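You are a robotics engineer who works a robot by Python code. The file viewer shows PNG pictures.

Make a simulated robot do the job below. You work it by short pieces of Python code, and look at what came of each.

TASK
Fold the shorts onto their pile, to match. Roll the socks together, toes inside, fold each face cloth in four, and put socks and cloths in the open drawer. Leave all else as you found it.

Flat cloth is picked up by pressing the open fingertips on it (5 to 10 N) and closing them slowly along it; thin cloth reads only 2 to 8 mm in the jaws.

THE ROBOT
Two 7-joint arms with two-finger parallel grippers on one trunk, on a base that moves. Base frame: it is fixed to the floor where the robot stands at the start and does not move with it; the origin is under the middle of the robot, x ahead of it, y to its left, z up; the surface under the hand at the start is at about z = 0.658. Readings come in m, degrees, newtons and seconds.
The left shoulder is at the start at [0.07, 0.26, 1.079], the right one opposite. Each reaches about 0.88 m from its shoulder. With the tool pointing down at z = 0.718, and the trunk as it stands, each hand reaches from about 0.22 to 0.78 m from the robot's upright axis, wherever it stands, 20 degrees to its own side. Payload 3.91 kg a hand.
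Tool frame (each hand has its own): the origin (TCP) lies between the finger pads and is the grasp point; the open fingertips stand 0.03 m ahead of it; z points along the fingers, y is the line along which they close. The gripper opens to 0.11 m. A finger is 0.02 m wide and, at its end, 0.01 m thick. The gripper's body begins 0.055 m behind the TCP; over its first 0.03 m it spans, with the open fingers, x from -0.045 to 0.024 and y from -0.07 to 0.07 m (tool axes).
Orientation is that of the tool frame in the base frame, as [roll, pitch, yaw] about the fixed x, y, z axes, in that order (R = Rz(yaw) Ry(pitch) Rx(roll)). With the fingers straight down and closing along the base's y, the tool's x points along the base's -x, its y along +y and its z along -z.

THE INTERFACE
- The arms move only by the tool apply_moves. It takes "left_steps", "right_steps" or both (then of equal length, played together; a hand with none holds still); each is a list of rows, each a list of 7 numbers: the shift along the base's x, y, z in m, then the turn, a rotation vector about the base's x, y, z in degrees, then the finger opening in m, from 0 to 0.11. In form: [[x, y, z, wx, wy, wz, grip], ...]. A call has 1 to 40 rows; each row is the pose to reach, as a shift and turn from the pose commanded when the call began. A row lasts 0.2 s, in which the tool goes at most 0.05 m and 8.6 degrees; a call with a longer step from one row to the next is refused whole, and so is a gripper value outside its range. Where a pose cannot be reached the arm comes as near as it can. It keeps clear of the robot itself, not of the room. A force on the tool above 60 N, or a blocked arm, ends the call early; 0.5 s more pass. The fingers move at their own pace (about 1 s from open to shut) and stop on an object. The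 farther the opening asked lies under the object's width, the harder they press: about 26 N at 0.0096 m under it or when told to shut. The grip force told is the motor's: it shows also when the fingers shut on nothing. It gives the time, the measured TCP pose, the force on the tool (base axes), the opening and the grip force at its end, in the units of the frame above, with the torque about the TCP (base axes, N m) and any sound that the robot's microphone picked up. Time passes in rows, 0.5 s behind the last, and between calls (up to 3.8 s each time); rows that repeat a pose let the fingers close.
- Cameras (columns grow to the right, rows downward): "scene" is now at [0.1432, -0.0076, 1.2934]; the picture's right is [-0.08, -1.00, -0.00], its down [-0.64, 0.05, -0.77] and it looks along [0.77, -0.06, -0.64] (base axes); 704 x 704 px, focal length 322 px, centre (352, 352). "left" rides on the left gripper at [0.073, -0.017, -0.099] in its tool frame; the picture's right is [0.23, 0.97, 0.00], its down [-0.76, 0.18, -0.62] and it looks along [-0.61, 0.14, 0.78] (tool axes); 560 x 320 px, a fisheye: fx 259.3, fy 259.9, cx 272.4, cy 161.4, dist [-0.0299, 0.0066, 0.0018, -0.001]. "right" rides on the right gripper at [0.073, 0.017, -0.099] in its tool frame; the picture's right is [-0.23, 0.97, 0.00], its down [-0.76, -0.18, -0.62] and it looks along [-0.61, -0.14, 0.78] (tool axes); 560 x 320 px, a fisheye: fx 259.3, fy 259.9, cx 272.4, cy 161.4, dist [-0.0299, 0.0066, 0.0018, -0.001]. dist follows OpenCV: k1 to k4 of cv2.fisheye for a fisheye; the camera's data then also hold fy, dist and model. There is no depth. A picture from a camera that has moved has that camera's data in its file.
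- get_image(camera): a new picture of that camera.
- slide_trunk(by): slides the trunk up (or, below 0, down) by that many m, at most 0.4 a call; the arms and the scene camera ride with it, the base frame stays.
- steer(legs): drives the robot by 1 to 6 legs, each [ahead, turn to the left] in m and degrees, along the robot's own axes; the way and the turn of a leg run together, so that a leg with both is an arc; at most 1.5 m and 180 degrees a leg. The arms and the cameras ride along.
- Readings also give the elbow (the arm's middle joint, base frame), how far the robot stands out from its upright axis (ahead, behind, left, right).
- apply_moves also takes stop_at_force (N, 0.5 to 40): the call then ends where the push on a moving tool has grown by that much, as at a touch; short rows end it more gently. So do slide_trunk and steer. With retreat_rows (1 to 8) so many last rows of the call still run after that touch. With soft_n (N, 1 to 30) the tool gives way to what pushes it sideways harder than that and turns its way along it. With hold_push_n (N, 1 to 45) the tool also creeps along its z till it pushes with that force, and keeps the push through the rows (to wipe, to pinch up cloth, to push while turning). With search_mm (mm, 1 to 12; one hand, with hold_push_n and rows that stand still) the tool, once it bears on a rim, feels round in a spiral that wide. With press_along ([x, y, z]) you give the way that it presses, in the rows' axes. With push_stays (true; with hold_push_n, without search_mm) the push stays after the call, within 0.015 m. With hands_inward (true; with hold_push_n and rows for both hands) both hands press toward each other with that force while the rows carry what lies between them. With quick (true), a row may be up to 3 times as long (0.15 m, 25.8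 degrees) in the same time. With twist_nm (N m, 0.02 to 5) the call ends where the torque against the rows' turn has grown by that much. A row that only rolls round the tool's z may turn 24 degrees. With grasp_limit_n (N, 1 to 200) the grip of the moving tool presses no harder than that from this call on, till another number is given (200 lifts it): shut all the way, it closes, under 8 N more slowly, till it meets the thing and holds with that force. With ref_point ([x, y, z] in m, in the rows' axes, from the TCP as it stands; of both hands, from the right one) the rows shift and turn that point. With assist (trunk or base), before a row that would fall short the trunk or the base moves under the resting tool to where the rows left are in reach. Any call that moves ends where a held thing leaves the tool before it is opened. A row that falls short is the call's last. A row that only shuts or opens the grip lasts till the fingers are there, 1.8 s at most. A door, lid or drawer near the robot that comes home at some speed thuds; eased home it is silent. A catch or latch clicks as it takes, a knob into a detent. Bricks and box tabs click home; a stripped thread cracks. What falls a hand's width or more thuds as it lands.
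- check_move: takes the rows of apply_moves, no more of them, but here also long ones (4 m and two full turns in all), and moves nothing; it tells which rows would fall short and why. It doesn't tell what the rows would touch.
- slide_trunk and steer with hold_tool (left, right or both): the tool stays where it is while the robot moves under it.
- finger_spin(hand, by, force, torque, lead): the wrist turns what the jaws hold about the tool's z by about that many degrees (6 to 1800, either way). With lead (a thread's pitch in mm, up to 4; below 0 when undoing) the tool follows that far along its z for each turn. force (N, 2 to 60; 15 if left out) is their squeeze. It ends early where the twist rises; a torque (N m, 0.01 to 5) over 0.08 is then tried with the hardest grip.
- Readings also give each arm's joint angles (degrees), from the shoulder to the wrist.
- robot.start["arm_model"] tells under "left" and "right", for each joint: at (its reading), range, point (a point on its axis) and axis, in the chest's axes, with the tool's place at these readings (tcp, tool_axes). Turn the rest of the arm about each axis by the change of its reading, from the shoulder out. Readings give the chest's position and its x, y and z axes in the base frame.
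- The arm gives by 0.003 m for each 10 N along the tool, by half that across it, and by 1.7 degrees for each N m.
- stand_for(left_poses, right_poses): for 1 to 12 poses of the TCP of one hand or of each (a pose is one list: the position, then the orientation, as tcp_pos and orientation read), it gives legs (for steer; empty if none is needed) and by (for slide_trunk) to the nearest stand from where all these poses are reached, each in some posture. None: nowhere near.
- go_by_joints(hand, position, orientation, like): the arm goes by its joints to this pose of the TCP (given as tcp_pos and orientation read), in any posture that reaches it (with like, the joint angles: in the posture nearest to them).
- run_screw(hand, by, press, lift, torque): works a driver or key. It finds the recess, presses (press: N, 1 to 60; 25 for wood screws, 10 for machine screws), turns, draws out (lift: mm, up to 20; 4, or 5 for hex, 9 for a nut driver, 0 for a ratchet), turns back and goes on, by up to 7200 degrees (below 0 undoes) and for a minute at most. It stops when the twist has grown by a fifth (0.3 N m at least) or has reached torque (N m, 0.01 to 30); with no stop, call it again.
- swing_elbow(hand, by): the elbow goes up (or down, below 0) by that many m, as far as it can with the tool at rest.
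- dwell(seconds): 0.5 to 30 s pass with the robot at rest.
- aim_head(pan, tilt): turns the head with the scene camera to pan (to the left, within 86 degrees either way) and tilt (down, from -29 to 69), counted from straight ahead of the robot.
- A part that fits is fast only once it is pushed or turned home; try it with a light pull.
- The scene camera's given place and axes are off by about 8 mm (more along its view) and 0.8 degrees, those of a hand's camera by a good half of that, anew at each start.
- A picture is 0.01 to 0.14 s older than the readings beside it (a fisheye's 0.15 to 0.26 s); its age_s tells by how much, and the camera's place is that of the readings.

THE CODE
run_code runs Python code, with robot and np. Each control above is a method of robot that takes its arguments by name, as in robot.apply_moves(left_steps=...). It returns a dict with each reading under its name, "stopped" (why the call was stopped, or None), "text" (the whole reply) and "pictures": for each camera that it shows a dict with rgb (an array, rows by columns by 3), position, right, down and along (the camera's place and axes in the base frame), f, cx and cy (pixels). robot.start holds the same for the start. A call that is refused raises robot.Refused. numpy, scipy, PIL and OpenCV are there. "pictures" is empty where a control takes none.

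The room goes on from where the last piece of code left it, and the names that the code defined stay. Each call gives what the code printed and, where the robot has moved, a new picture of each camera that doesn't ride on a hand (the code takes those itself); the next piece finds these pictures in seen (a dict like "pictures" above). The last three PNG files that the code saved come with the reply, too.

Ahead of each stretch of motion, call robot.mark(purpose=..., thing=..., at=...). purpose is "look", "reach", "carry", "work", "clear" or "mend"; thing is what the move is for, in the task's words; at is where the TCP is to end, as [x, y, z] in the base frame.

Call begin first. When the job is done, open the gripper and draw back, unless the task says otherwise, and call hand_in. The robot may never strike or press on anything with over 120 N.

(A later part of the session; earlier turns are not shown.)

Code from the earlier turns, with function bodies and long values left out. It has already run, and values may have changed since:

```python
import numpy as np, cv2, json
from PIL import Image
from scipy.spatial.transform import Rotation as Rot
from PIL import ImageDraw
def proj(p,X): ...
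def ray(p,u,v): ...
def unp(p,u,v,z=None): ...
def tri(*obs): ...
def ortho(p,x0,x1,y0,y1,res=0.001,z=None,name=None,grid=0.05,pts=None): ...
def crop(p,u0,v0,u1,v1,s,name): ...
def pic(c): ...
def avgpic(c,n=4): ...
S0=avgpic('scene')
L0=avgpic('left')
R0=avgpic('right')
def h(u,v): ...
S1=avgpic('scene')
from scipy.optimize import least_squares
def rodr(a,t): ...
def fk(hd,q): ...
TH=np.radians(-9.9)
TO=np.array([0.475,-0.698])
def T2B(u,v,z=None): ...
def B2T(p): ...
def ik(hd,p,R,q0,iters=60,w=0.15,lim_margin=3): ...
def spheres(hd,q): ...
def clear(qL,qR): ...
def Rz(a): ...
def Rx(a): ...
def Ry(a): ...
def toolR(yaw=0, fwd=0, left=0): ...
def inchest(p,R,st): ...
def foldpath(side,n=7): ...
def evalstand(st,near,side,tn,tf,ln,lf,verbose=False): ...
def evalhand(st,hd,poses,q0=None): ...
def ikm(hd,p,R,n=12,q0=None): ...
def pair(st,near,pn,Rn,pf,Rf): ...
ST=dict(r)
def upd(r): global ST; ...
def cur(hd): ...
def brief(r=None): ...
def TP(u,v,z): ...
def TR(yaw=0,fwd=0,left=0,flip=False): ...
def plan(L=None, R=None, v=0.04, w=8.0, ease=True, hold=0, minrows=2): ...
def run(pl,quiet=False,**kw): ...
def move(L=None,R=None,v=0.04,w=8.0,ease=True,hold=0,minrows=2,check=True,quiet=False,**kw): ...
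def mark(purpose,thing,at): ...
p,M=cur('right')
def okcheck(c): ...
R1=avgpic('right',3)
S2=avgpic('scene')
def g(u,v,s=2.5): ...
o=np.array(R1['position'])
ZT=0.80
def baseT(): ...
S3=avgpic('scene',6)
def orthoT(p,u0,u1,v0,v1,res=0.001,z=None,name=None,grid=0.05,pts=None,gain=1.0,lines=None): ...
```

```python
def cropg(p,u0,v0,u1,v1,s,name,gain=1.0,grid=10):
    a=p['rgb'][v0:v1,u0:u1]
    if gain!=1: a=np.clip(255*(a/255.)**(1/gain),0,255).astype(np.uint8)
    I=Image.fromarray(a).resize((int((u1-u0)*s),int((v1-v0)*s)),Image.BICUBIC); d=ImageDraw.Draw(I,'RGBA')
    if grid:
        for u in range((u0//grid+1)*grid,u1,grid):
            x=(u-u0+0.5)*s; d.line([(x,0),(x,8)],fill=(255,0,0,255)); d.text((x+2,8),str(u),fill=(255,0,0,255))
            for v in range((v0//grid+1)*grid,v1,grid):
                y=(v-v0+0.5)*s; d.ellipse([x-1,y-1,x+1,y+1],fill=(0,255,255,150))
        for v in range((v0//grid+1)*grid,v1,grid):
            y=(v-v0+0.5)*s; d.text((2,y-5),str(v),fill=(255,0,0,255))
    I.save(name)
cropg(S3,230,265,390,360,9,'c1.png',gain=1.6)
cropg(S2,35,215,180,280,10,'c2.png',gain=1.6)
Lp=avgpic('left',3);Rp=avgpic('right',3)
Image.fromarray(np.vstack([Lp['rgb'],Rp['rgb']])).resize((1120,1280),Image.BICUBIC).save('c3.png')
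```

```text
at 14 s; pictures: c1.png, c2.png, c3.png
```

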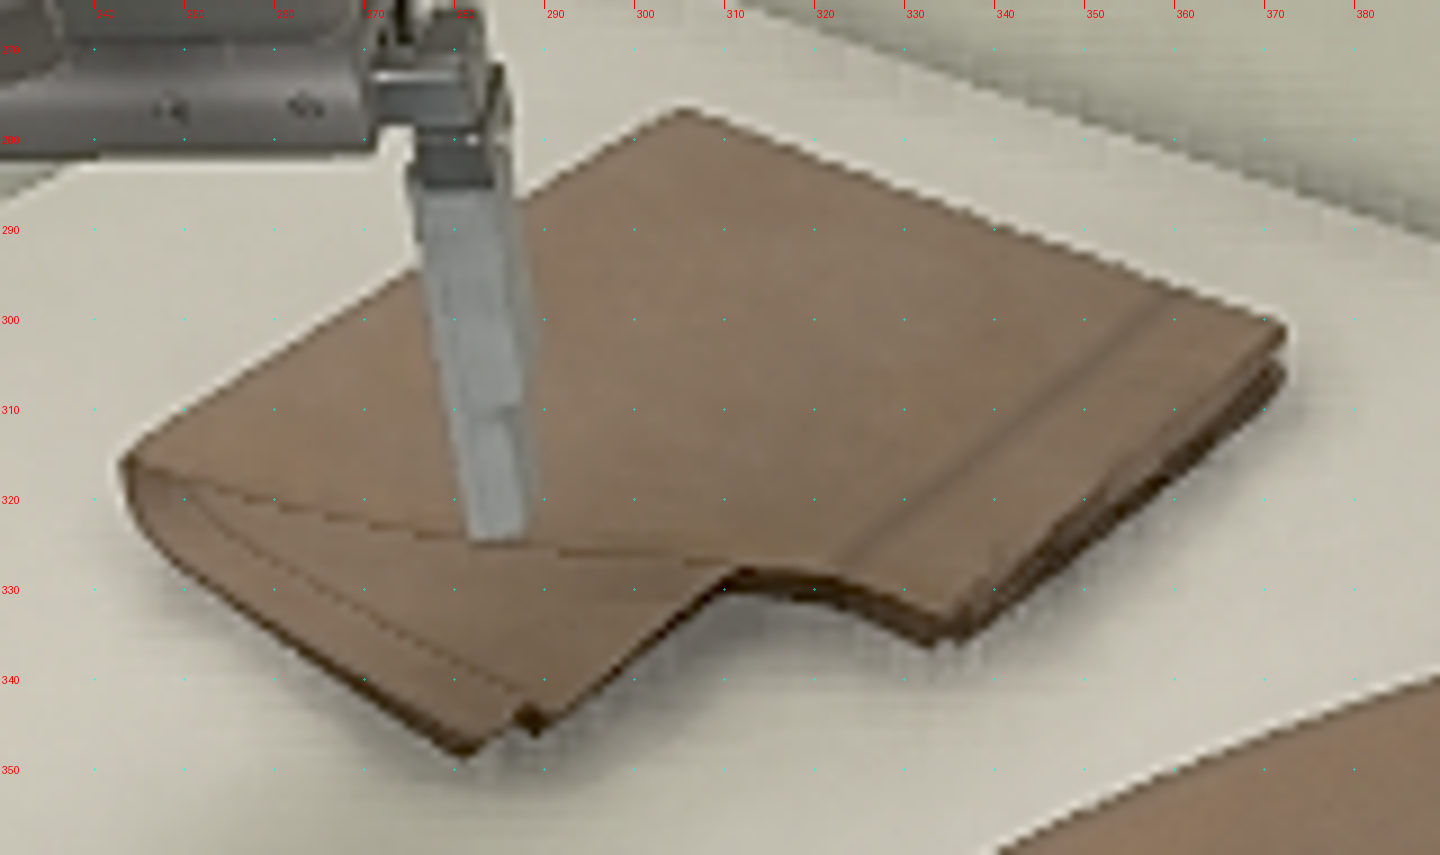

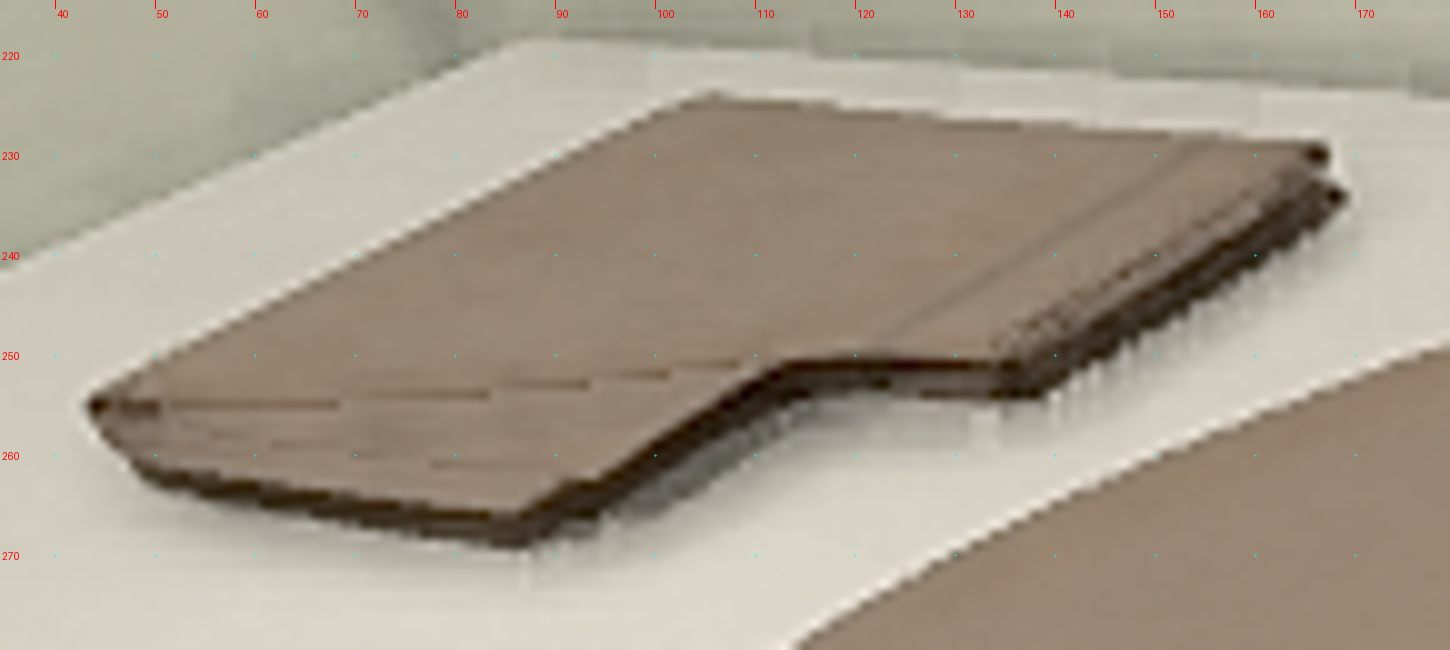

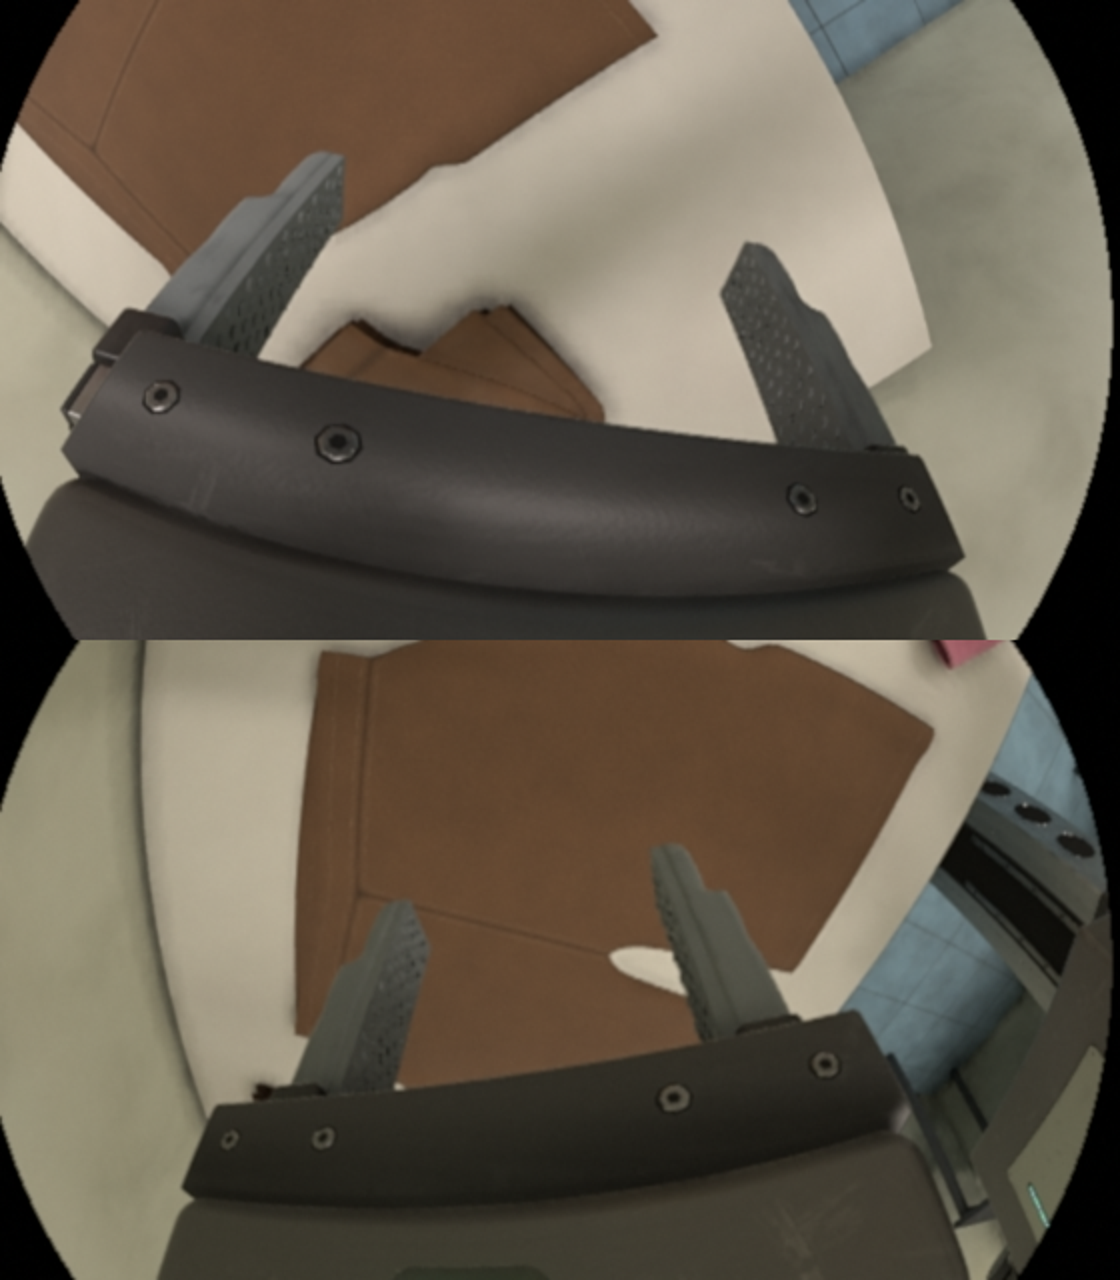

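```python
def patch(p,c,hw,res=0.0007,z=None):
    return cv2.cvtColor(orthoT(p,c[0]-hw,c[0]+hw,c[1]-hw,c[1]+hw,res=res,z=z),cv2.COLOR_RGB2GRAY).astype(np.float32)
def match(ref,p,c,hw=0.025,sr=0.04,res=0.0007):
    t=cv2.GaussianBlur(patch(ref,c,hw,res),(0,0),2.5); im=cv2.GaussianBlur(patch(p,c,hw+sr,res),(0,0),2.5)
    m=cv2.matchTemplate(im,t,cv2.TM_CCOEFF_NORMED); _,s,_,loc=cv2.minMaxLoc(m)
    return np.array([c[0]+sr-loc[1]*res,c[1]+sr-loc[0]*res]),s
PT=dict(HL=(0.107,1.528),HLi=(0.104,1.242),HRi=(0.104,1.173),HR=(0.102,0.884),WL=(0.603,1.404),WR=(0.595,1.003),C=(0.295,1.205))
IM=dict(S0=('scene',S0),S1=('scene',S1),S2=('scene',S2),S3=('scene',S3),L0=('left',L0),R0=('right',R0),R1=('right',R1),Lp=('left',Lp),Rp=('right',Rp))
OBS=[]; tiles=[]
def collect(ref,pts,names,thr=0.95):
    for n,c in pts.items():
        row=[]
        for k in names:
            p=IM[k][1]; q,s=match(IM[ref][1],p,c)
            uv=proj(p,TP(q[0],q[1],ZT)); H,W=p['rgb'].shape[:2]
            ok=s>thr and 3<uv[0]<W-3 and 3<uv[1]<H-3
            t=orthoT(p,q[0]-0.04,q[0]+0.04,q[1]-0.04,q[1]+0.04,res=0.0008)[:100,:100].copy()
            cv2.circle(t,(50,50),3,(0,255,0) if ok else (255,0,0),1); cv2.putText(t,f'{n} {k}',(2,10),0,0.35,(255,255,0)); cv2.putText(t,f'{s:.2f}',(2,95),0,0.35,(255,255,0))
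            row.append(t)
            if ok: OBS.append((n,k,uv))
        tiles.append(np.hstack(row))
names=list(IM)
collect('S3',PT,names)
def tc(p,u,v): return tuple(B2T(unp(p,u,v))[:2])
PT2=dict(K1=tc(S2,468,323),K2=tc(S2,471,341),K3=tc(S2,470,281),K4=tc(S2,471,292),K5=tc(S2,656,404),G=tc(S2,372,321))
collect('S2',PT2,names)
Image.fromarray(np.vstack(tiles)).save('c1.png')
```

```text
at 14 s; pictures: c1.png
```

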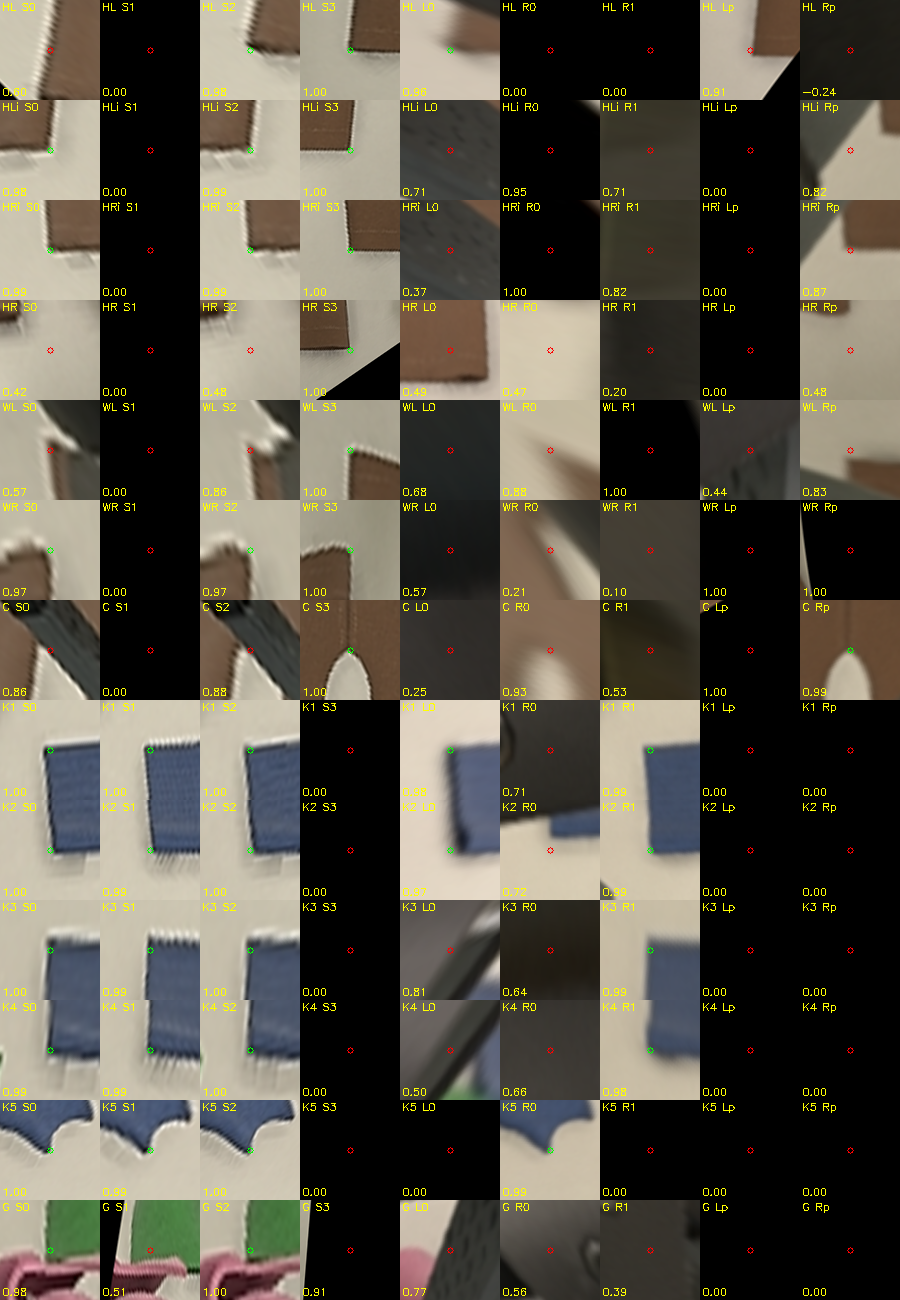

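```python
OBS=[o for o in OBS if o[0]!='G']
OBS+=[('HR','S0',np.array([255,358.7])),('HR','L0',np.array(h(497,302))),('HR','Rp',np.array(h(934,92))),('HL','Lp',np.array(h(657,36))),('WL','Rp',np.array(h(297,392))),('WR','Rp',np.array(h(322,12))),('HRi','Rp',np.array(h(793,331))),
 ('WC','S3',proj(S3,TP(0.528,1.205,ZT))),('WC','Lp',np.array(h(94,149))),('WC','Rp',np.array(h(359,252))),
 ('FL','S3',proj(S3,TP(0.007,2.0,ZT))),('FL','Lp',np.array(h(931,346))),('FL','L0',np.array(h(1067,459))),
 ('FR','S0',np.array(h(1394,849))),('FR','R0',np.array(h(120,250))),('FR','S1',np.array([100+761/3-0.33,120+581/3-0.33]))]
CAL={c:np.zeros(6) for c in('scene','left','right')}
def corr(p,x):
    M=np.array([p['right'],p['down'],p['along']]).T
    U,_,Vt=np.linalg.svd(M); M=U@Vt
    M2=M@Rot.from_rotvec(x[3:],degrees=True).as_matrix(); q=dict(p)
    q['position']=np.array(p['position'])+M@x[:3]; q['right'],q['down'],q['along']=M2.T; return q
def bundle(zprior=None,extra=None):
    pn=sorted({o[0] for o in OBS}); x0=[0]*18+[ZT]
    for n in pn:
        o=[o for o in OBS if o[0]==n][0]; x0+=list(unp(IM[o[1]][1],*o[2])[:2])
    cams=['scene','left','right']
    def f(x,show=False):
        C={k:corr(p,x[6*cams.index(c):6*cams.index(c)+6]) for k,(c,p) in IM.items()}; out=[]
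        for n,k,uv in OBS:
            i=pn.index(n); e=proj(C[k],np.r_[x[19+2*i:21+2*i],x[18]-(0.003 if n in('FL','FR') else 0)])-uv; out+=list(e/0.6)
            if show and np.abs(e).max()>1.0: print(n,k,e.round(1))
        out+=list(x[0:6]/np.array([.005,.005,.008,.5,.5,.5]))+list(x[6:12]/np.array([.003,.003,.004,.3,.3,.3]))+list(x[12:18]/np.array([.003,.003,.004,.3,.3,.3]))
        if zprior: out.append((x[18]-zprior)/0.0007)
        if extra: out+=list(extra(x))
        return np.array(out)
    s=least_squares(f,np.array(x0,float),loss='soft_l1',x_scale='jac'); f(s.x,True)
    for i,c in enumerate(cams): CAL[c]=s.x[6*i:6*i+6]; print(c,CAL[c].round(4))
    print('z',s.x[18],'rms',np.sqrt(np.mean(s.fun**2)))
    return {n:B2T(s.x[19+2*i:21+2*i]).round(4) for i,n in enumerate(pn)},s.x[18]
PTS,zz=bundle(); print(PTS)
```

```text
HL L0 [-1.3 -0.2]
HR S3 [-1.2 -0.2]
WL S3 [-2.4  1.8]
WR S2 [-0.1  1. ]
HR S0 [0.2 1.1]
HR L0 [-0.3 -2.4]
HR Rp [-0.2 -1.3]
scene [1.500e-03 4.000e-04 6.600e-03 4.248e-01 1.212e-01 5.792e-01]
left [ 0.0003  0.0056  0.0061 -0.1372 -0.0279 -0.2199]
right [ 0.0039 -0.0027 -0.0095  0.1758  0.3661  0.1277]
z 0.8050492818214395 rms 0.9793212293451563
{'C': array([0.2993, 1.2071]), 'FL': array([0.0213, 2.0081]), 'FR': array([-0.012 ,  0.0206]), 'HL': array([0.1142, 1.5282]), 'HLi': array([0.1084, 1.2449]), 'HR': array([0.1022, 0.8948]), 'HRi': array([0.1077, 1.176 ]), 'K1': array([0.2459, 0.4527]), 'K2': array([0.1744, 0.4531]), 'K3': array([0.4625, 0.4266]), 'K4': array([0.3978, 0.4306]), 'K5': array([0.0365, 0.1298]), 'WC': array([0.5279, 1.2037]), 'WL': array([0.5942, 1.4039]), 'WR': array([0.5876, 1.0065])}
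at 14 s; pictures: none, as the robot has not moved
```

```python
ZT=0.803
def rawpic(c): return robot.get_image(camera=c)['pictures'][c]
def snap(c,n=3):
    ps=[rawpic(c) for _ in range(n)]
    p=dict(ps[-1]); p['rgb']=np.mean([q['rgb'].astype(float) for q in ps],0).round().astype(np.uint8)
    q=corr(p,CAL[c]); q['raw']=p; return q
def hands(name='h.png',gain=1.0,s=2):
    global Lp,Rp
    Lp=snap('left',2);Rp=snap('right',2)
    a=np.vstack([Lp['rgb'],Rp['rgb']]); a=np.clip(255*(a/255.)**(1/gain),0,255).astype(np.uint8)
    Image.fromarray(a).resize((int(560*s),int(640*s)),Image.BICUBIC).save(name)
def tipTCP(u,v,ztip,M,ahead=0.03):
    # TCP position that puts the middle of the fingertips at (u,v,ztip)
    return TP(u,v,ztip)-M[:,2]*ahead
ML=TR(0,0,0,False); MR=TR(0,12,0,True)
pL=tipTCP(0.13,1.2105,0.86,ML); pR=tipTCP(0.57,1.204,0.86,MR)
mark('reach','shorts',pR)
move(L=[(pL,ML,0.105)],R=[(pR,MR,0.06)])
hands(gain=1.4)
orthoT(Rp,0.5,0.66,1.08,1.33,res=0.0002,name='o.png',grid=0.01,gain=1.6)
orthoT(Lp,0.03,0.2,1.08,1.33,res=0.0003,name='o2.png',grid=0.01,gain=1.6);
```

```text
t 16.9 stopped: None | base T [-0.199  1.028] 34.5 chest z 1.1573 out [0.78, 0.28, 0.32, 0.38]
  left T [0.1299 1.2105 0.8908] [-180.0, -0.2, 170.0] F [-0.1, 0.1, 0.1] w 0.1039 gf 0.0 q [98, -7, -99, 110, -78, 4, 172] elb [0.06 1.43 1.2 ]
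  right T [0.563  1.2038 0.8899] [179.9, -12.0, -10.0] F [0.1, 0.2, -0.1] w 0.0612 gf 0.1 q [98, 10, -128, 41, -66, 21, -19] elb [0.34 1.03 1.19]
  > left joints allow a turn about the tool's z of: [350.0, 0.0]
  > right joints allow a turn about the tool's z of: [230.0, -170.0]
at 17 s; pictures: scene, h.png, o.png, o2.png
```

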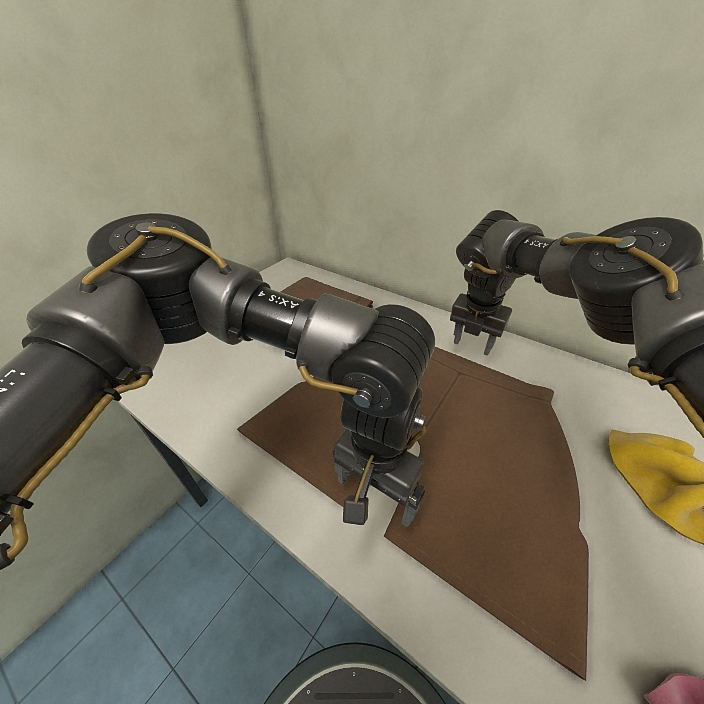

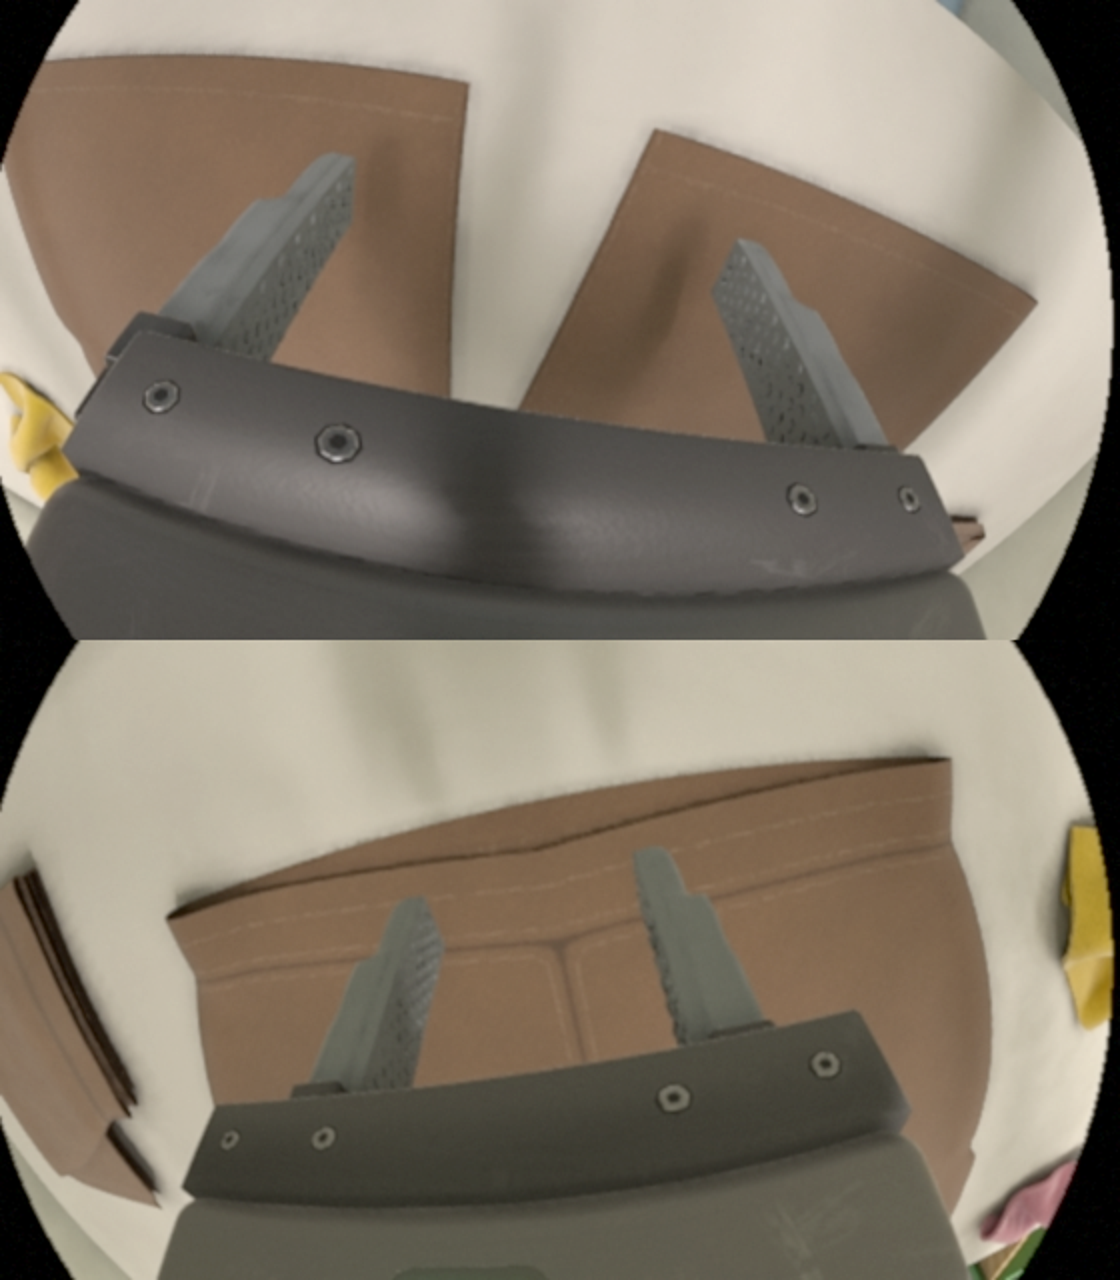

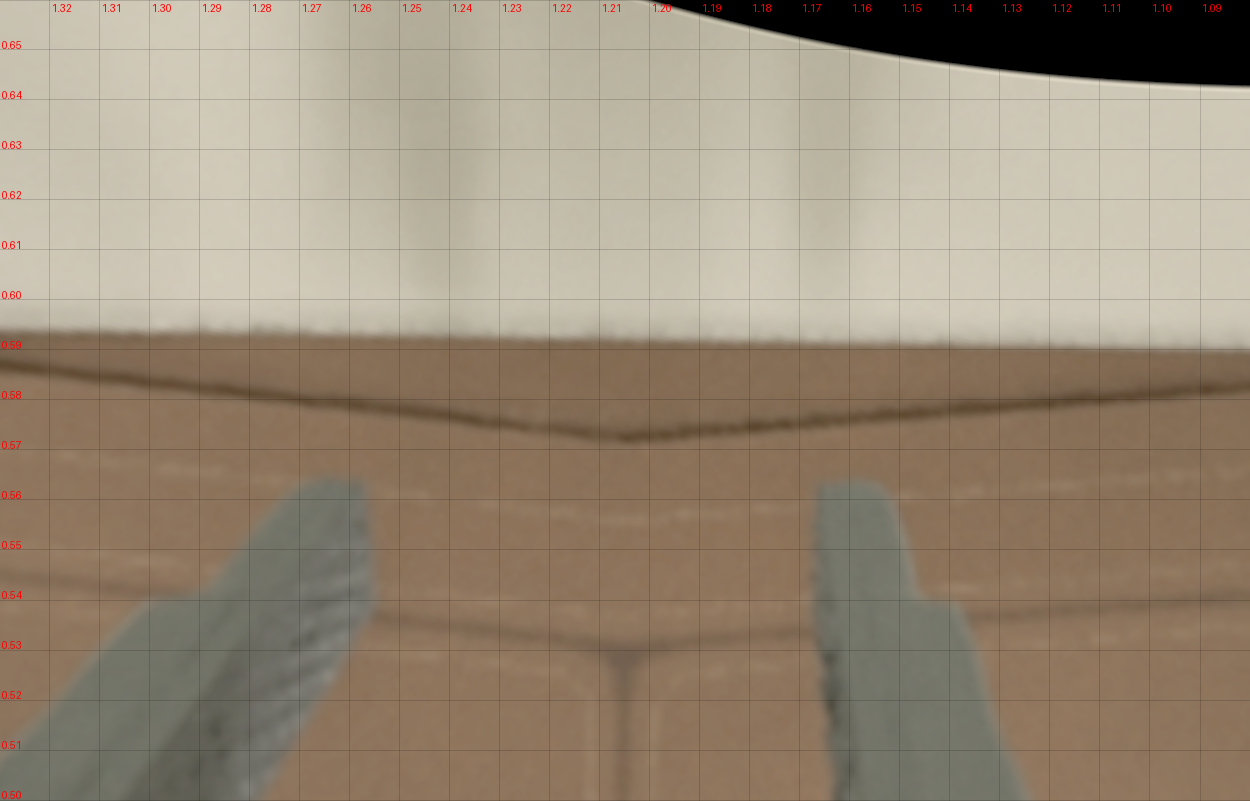

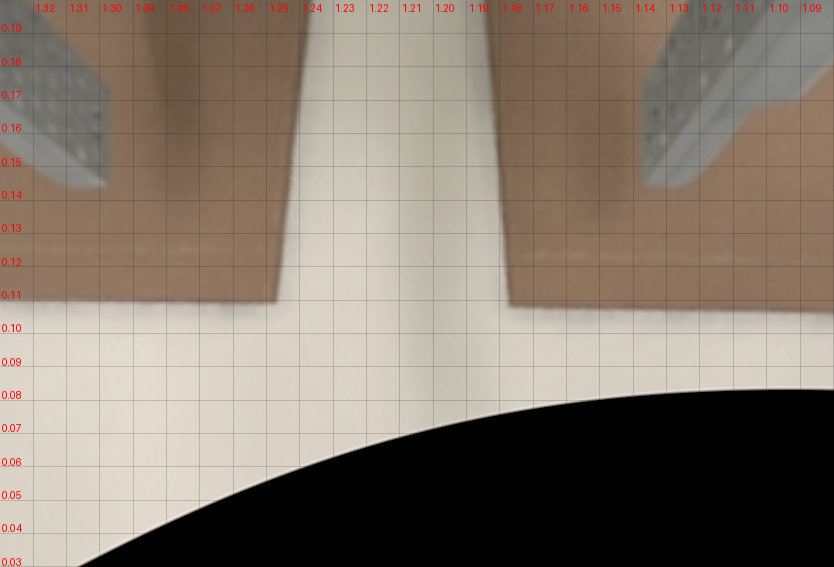

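```python
for t in(0,3,6):
    MR=TR(0,t,0,True)
    print(t,robot.check_move(**plan(R=[(tipTCP(0.577,1.205,0.803,MR),MR,0.06)]))['text'])
```

```text
0 every row is in reach
3 every row is in reach
6 every row is in reach
at 17 s; pictures: scene
```

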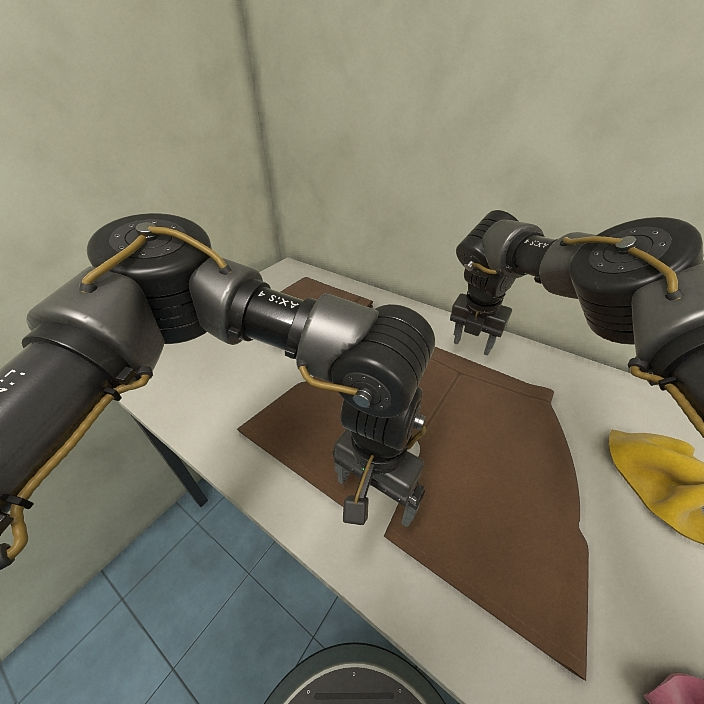

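```python
ML=TR(-0.5,0,0,False); MR=TR(-0.5,0,0,True)
pL=tipTCP(0.128,1.212,0.812,ML); pR=tipTCP(0.575,1.205,0.812,MR)
mark('reach','shorts',pR-[0,0,0.01])
move(L=[(pL,ML,0.105)],R=[(pR,MR,0.06)],v=0.025,quiet=True)
def still(g,n): return [[0,0,0,0,0,0,g]]*n
r=run(dict(left_steps=still(0.105,6),right_steps=still(0.06,6)),hold_push_n=7)
hands(gain=1.4)
```

```text
t 23.0 stopped: None | base T [-0.199  1.028] 34.5 chest z 1.1582 out [0.81, 0.28, 0.32, 0.37]
  left T [0.1274 1.2119 0.8329] [-180.0, 0.5, 169.5] F [0.7, 1.0, 7.7] w 0.1039 gf 0.0 q [96, -8, -110, 108, -68, -1, 171] elb [0.07 1.42 1.19]
  right T [0.575  1.2052 0.8329] [-179.9, 0.0, -10.3] F [-0.6, -0.3, 6.3] w 0.0584 gf 1.0 q [74, 6, -2, 10, -30, -83, -121] elb [0.34 1.03 1.09]
  > left joints allow a turn about the tool's z of: [300.0, 0.0]
  > right joints allow a turn about the tool's z of: [290.0, -50.0]
at 23 s; pictures: scene, h.png
```

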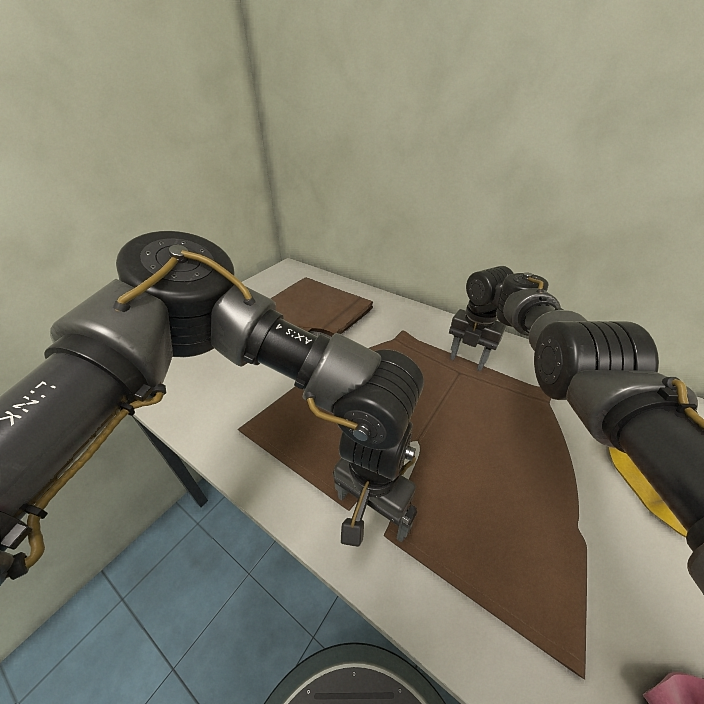

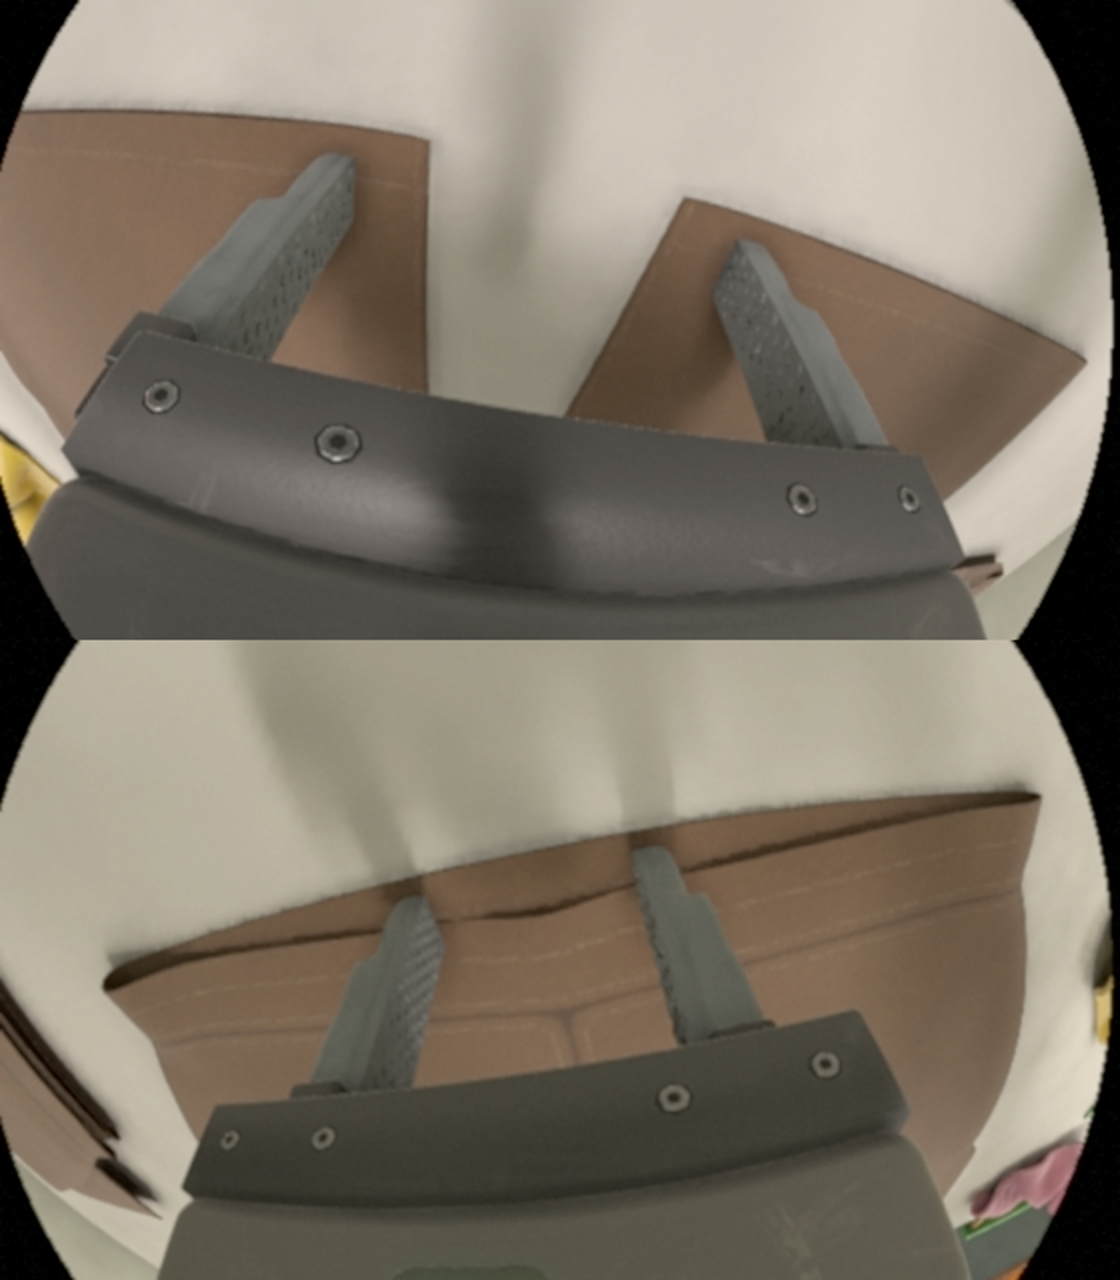

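```python
mark('reach','shorts',cur('right')[0])
def closing(g0,n,tail=3): return [[0,0,0,0,0,0,float(x)] for x in np.linspace(g0,0,n+1)[1:]]+still(0.0,tail)
r=run(dict(left_steps=closing(0.105,12),right_steps=closing(0.058,12)),hold_push_n=7)
hands(gain=1.4)
```

```text
t 35.4 stopped: None | base T [-0.199  1.028] 34.5 chest z 1.1582 out [0.81, 0.28, 0.32, 0.37]
  left T [0.1272 1.2122 0.8329] [179.8, 0.3, 169.5] F [1.3, 0.3, 6.1] w 0.0024 gf 7.6 q [96, -9, -110, 108, -68, -1, 171] elb [0.07 1.42 1.19]
  right T [0.575  1.2053 0.8338] [-179.6, 0.1, -10.0] F [-1.9, 0.8, 7.6] w 0.0066 gf 5.5 q [74, 6, -2, 10, -30, -83, -121] elb [0.34 1.03 1.09]
  > left joints allow a turn about the tool's z of: [300.0, 0.0]
  > right joints allow a turn about the tool's z of: [290.0, -50.0]
at 35 s; pictures: scene, h.png
```

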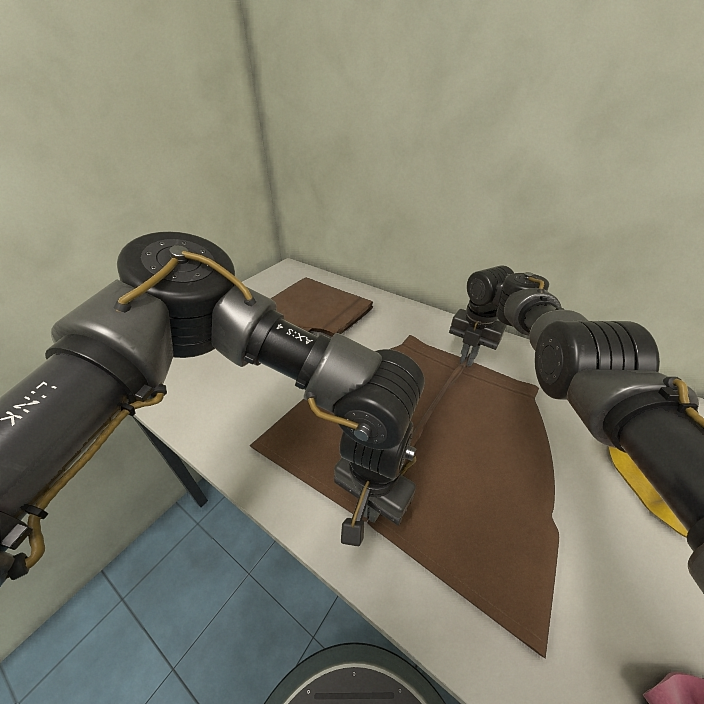

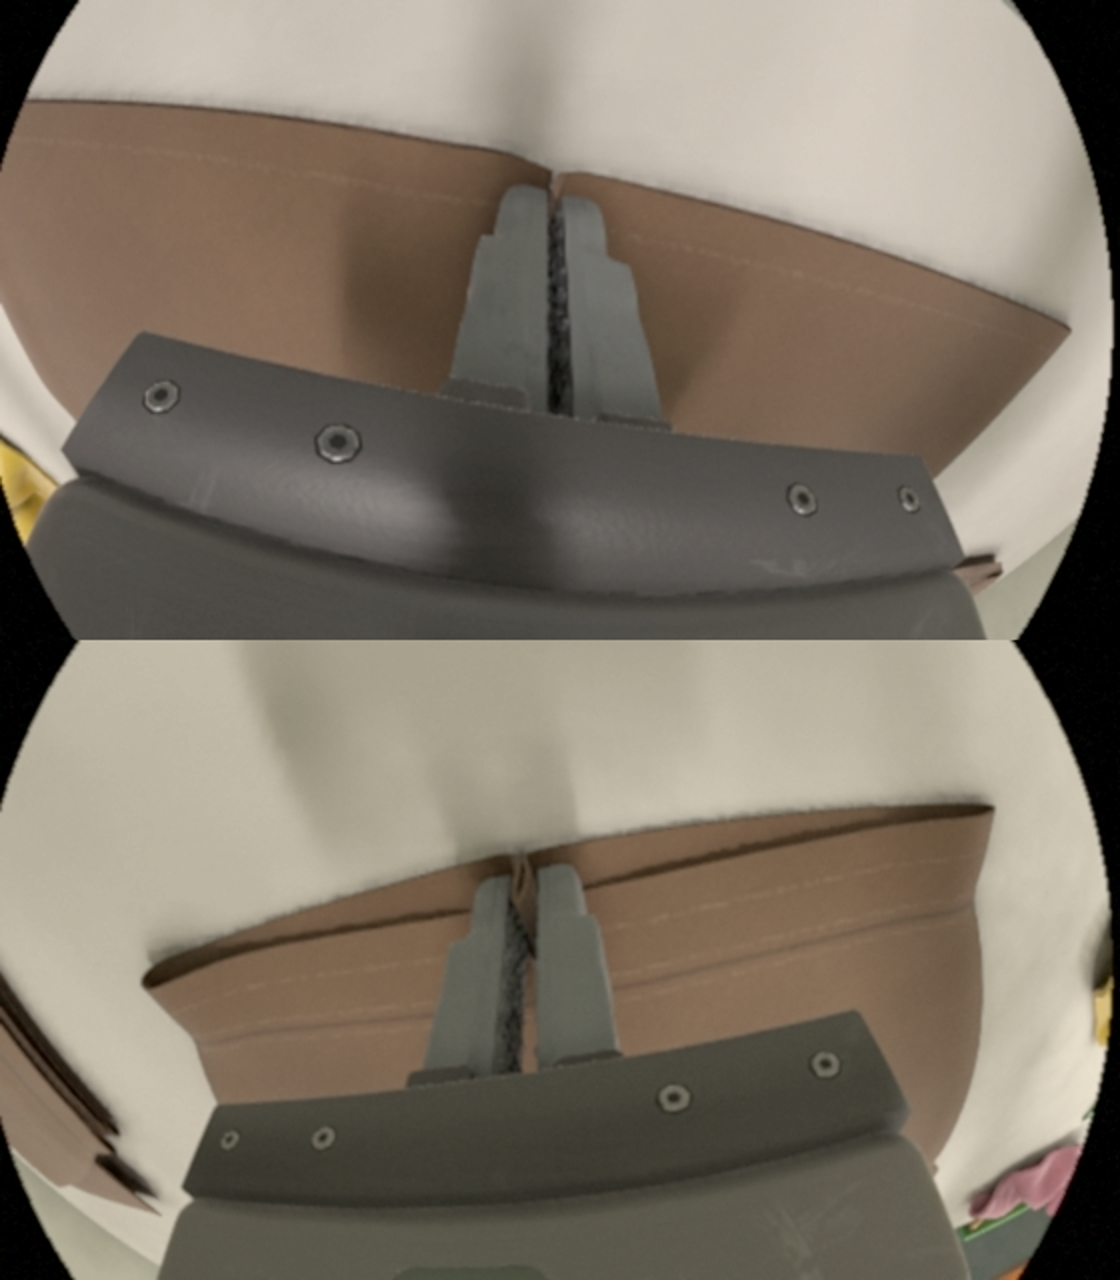

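```python
Lp=snap('left',6); Rp=snap('right',6)
cropg(Lp,240,60,320,140,10,'c1.png',gain=1.6,grid=0)
cropg(Rp,220,90,300,190,8,'c2.png',gain=1.6,grid=0)
r=robot.get_image(camera='scene'); print(r['text'])
```

```text
taken
at 35 s; pictures: c1.png, c2.png
```

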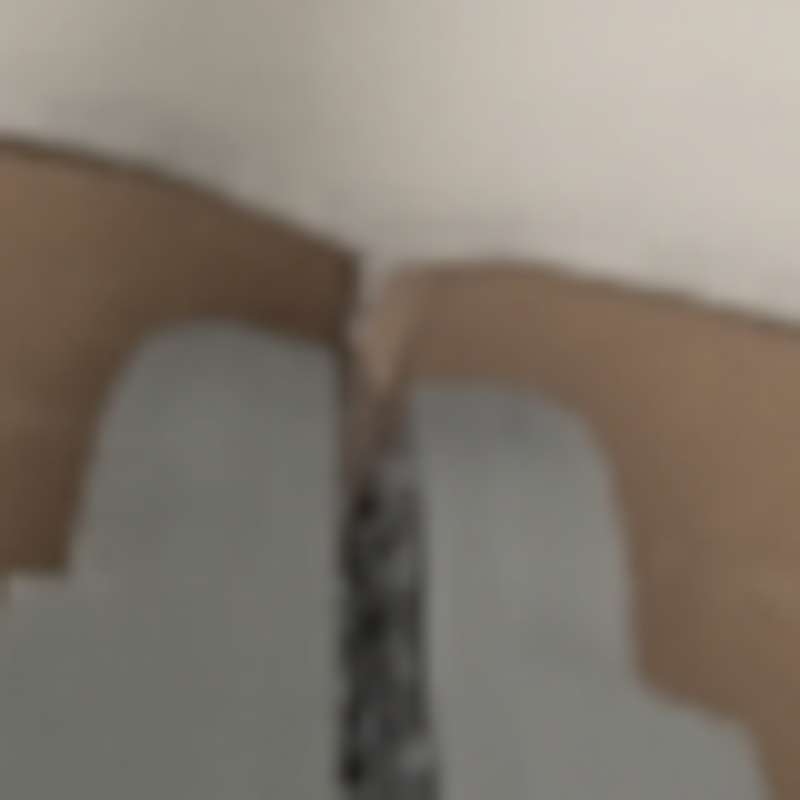

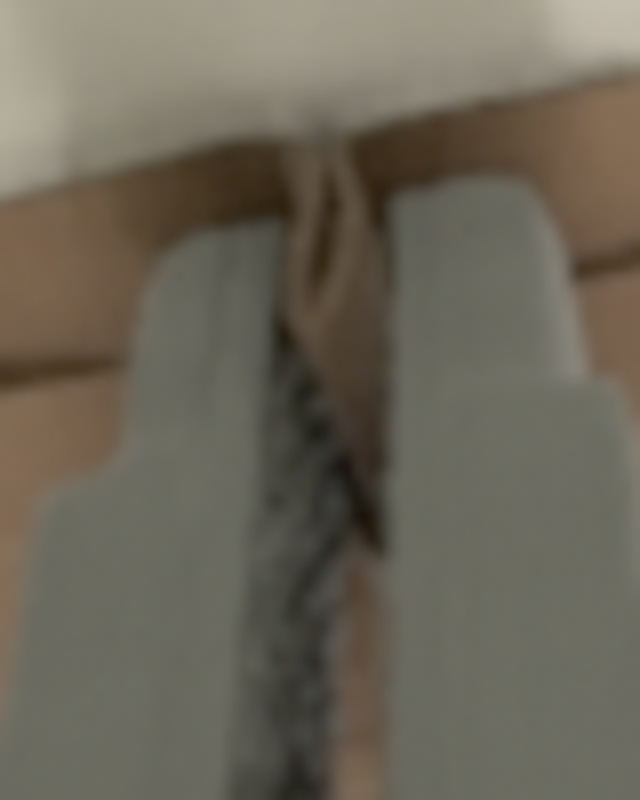

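```python
pL,ML=cur('left'); pR,MR=cur('right')
mark('work','shorts',pR+[0,0,0.07])
move(L=[(tipTCP(0.118,1.212,0.873,ML),None,0.0)],R=[(tipTCP(0.565,1.205,0.873,MR),None,0.0)],v=0.02)
hands(gain=1.4)
```

```text
CHECK: left hand would fall short: row 6 (row 6: joint 5, 7 at its end (1 is at the shoulder); short by 0.007 m and 0.0 degrees; the last pose is in reach with the trunk moved by 0.05 m; with assist the robot looks for a place from which the rows are in reach)
Traceback (most recent call last):
  File "code23", line 4, in <module>
    move(L=[(tipTCP(0.118,1.212,0.873,ML),None,0.0)],R=[(tipTCP(0.565,1.205,0.873,MR),None,0.0)],v=0.02)
    ~~~~^^^^^^^^^^^^^^^^^^^^^^^^^^^^^^^^^^^^^^^^^^^^^^^^^^^^^^^^^^^^^^^^^^^^^^^^^^^^^^^^^^^^^^^^^^^^^^^^
  File "code11", line 64, in move
    if not okcheck(c): print('CHECK:',c['text']); raise RuntimeError('not reachable')
                                                  ^^^^^^^^^^^^^^^^^^^^^^^^^^^^^^^^^^^
RuntimeError: not reachable
at 35 s; pictures: scene
```

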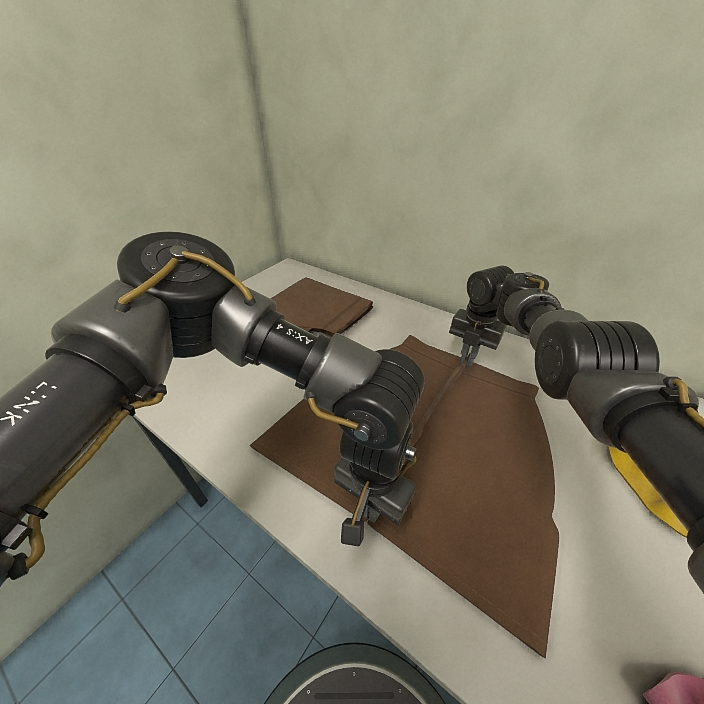

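```python
ML=TR(-10,0,0,False); MR=TR(-4,0,0,True)
mark('work','shorts',tipTCP(0.563,1.2,0.873,MR))
move(L=[(tipTCP(0.117,1.222,0.873,ML),ML,0.0)],R=[(tipTCP(0.563,1.2,0.873,MR),MR,0.0)],v=0.02)
hands(gain=1.4)
```

```text
t 37.1 stopped: None | base T [-0.199  1.028] 34.5 chest z 1.1586 out [0.79, 0.28, 0.32, 0.4]
  left T [0.118  1.2217 0.8994] [-179.8, 0.0, 160.6] F [0.6, 0.1, -0.5] w 0.0024 gf 7.7 q [104, -5, -104, 115, -70, 6, 165] elb [0.05 1.44 1.24]
  right T [0.5634 1.1995 0.8982] [179.8, -0.1, -14.2] F [-0.7, 0.6, -0.8] w 0.0066 gf 5.0 q [76, 7, 7, 18, -57, -97, -93] elb [0.34 1.02 1.1 ]
  > left joints allow a turn about the tool's z of: [340.0, 0.0]
  > right joints allow a turn about the tool's z of: [70.0, -80.0]
at 37 s; pictures: scene, h.png
```

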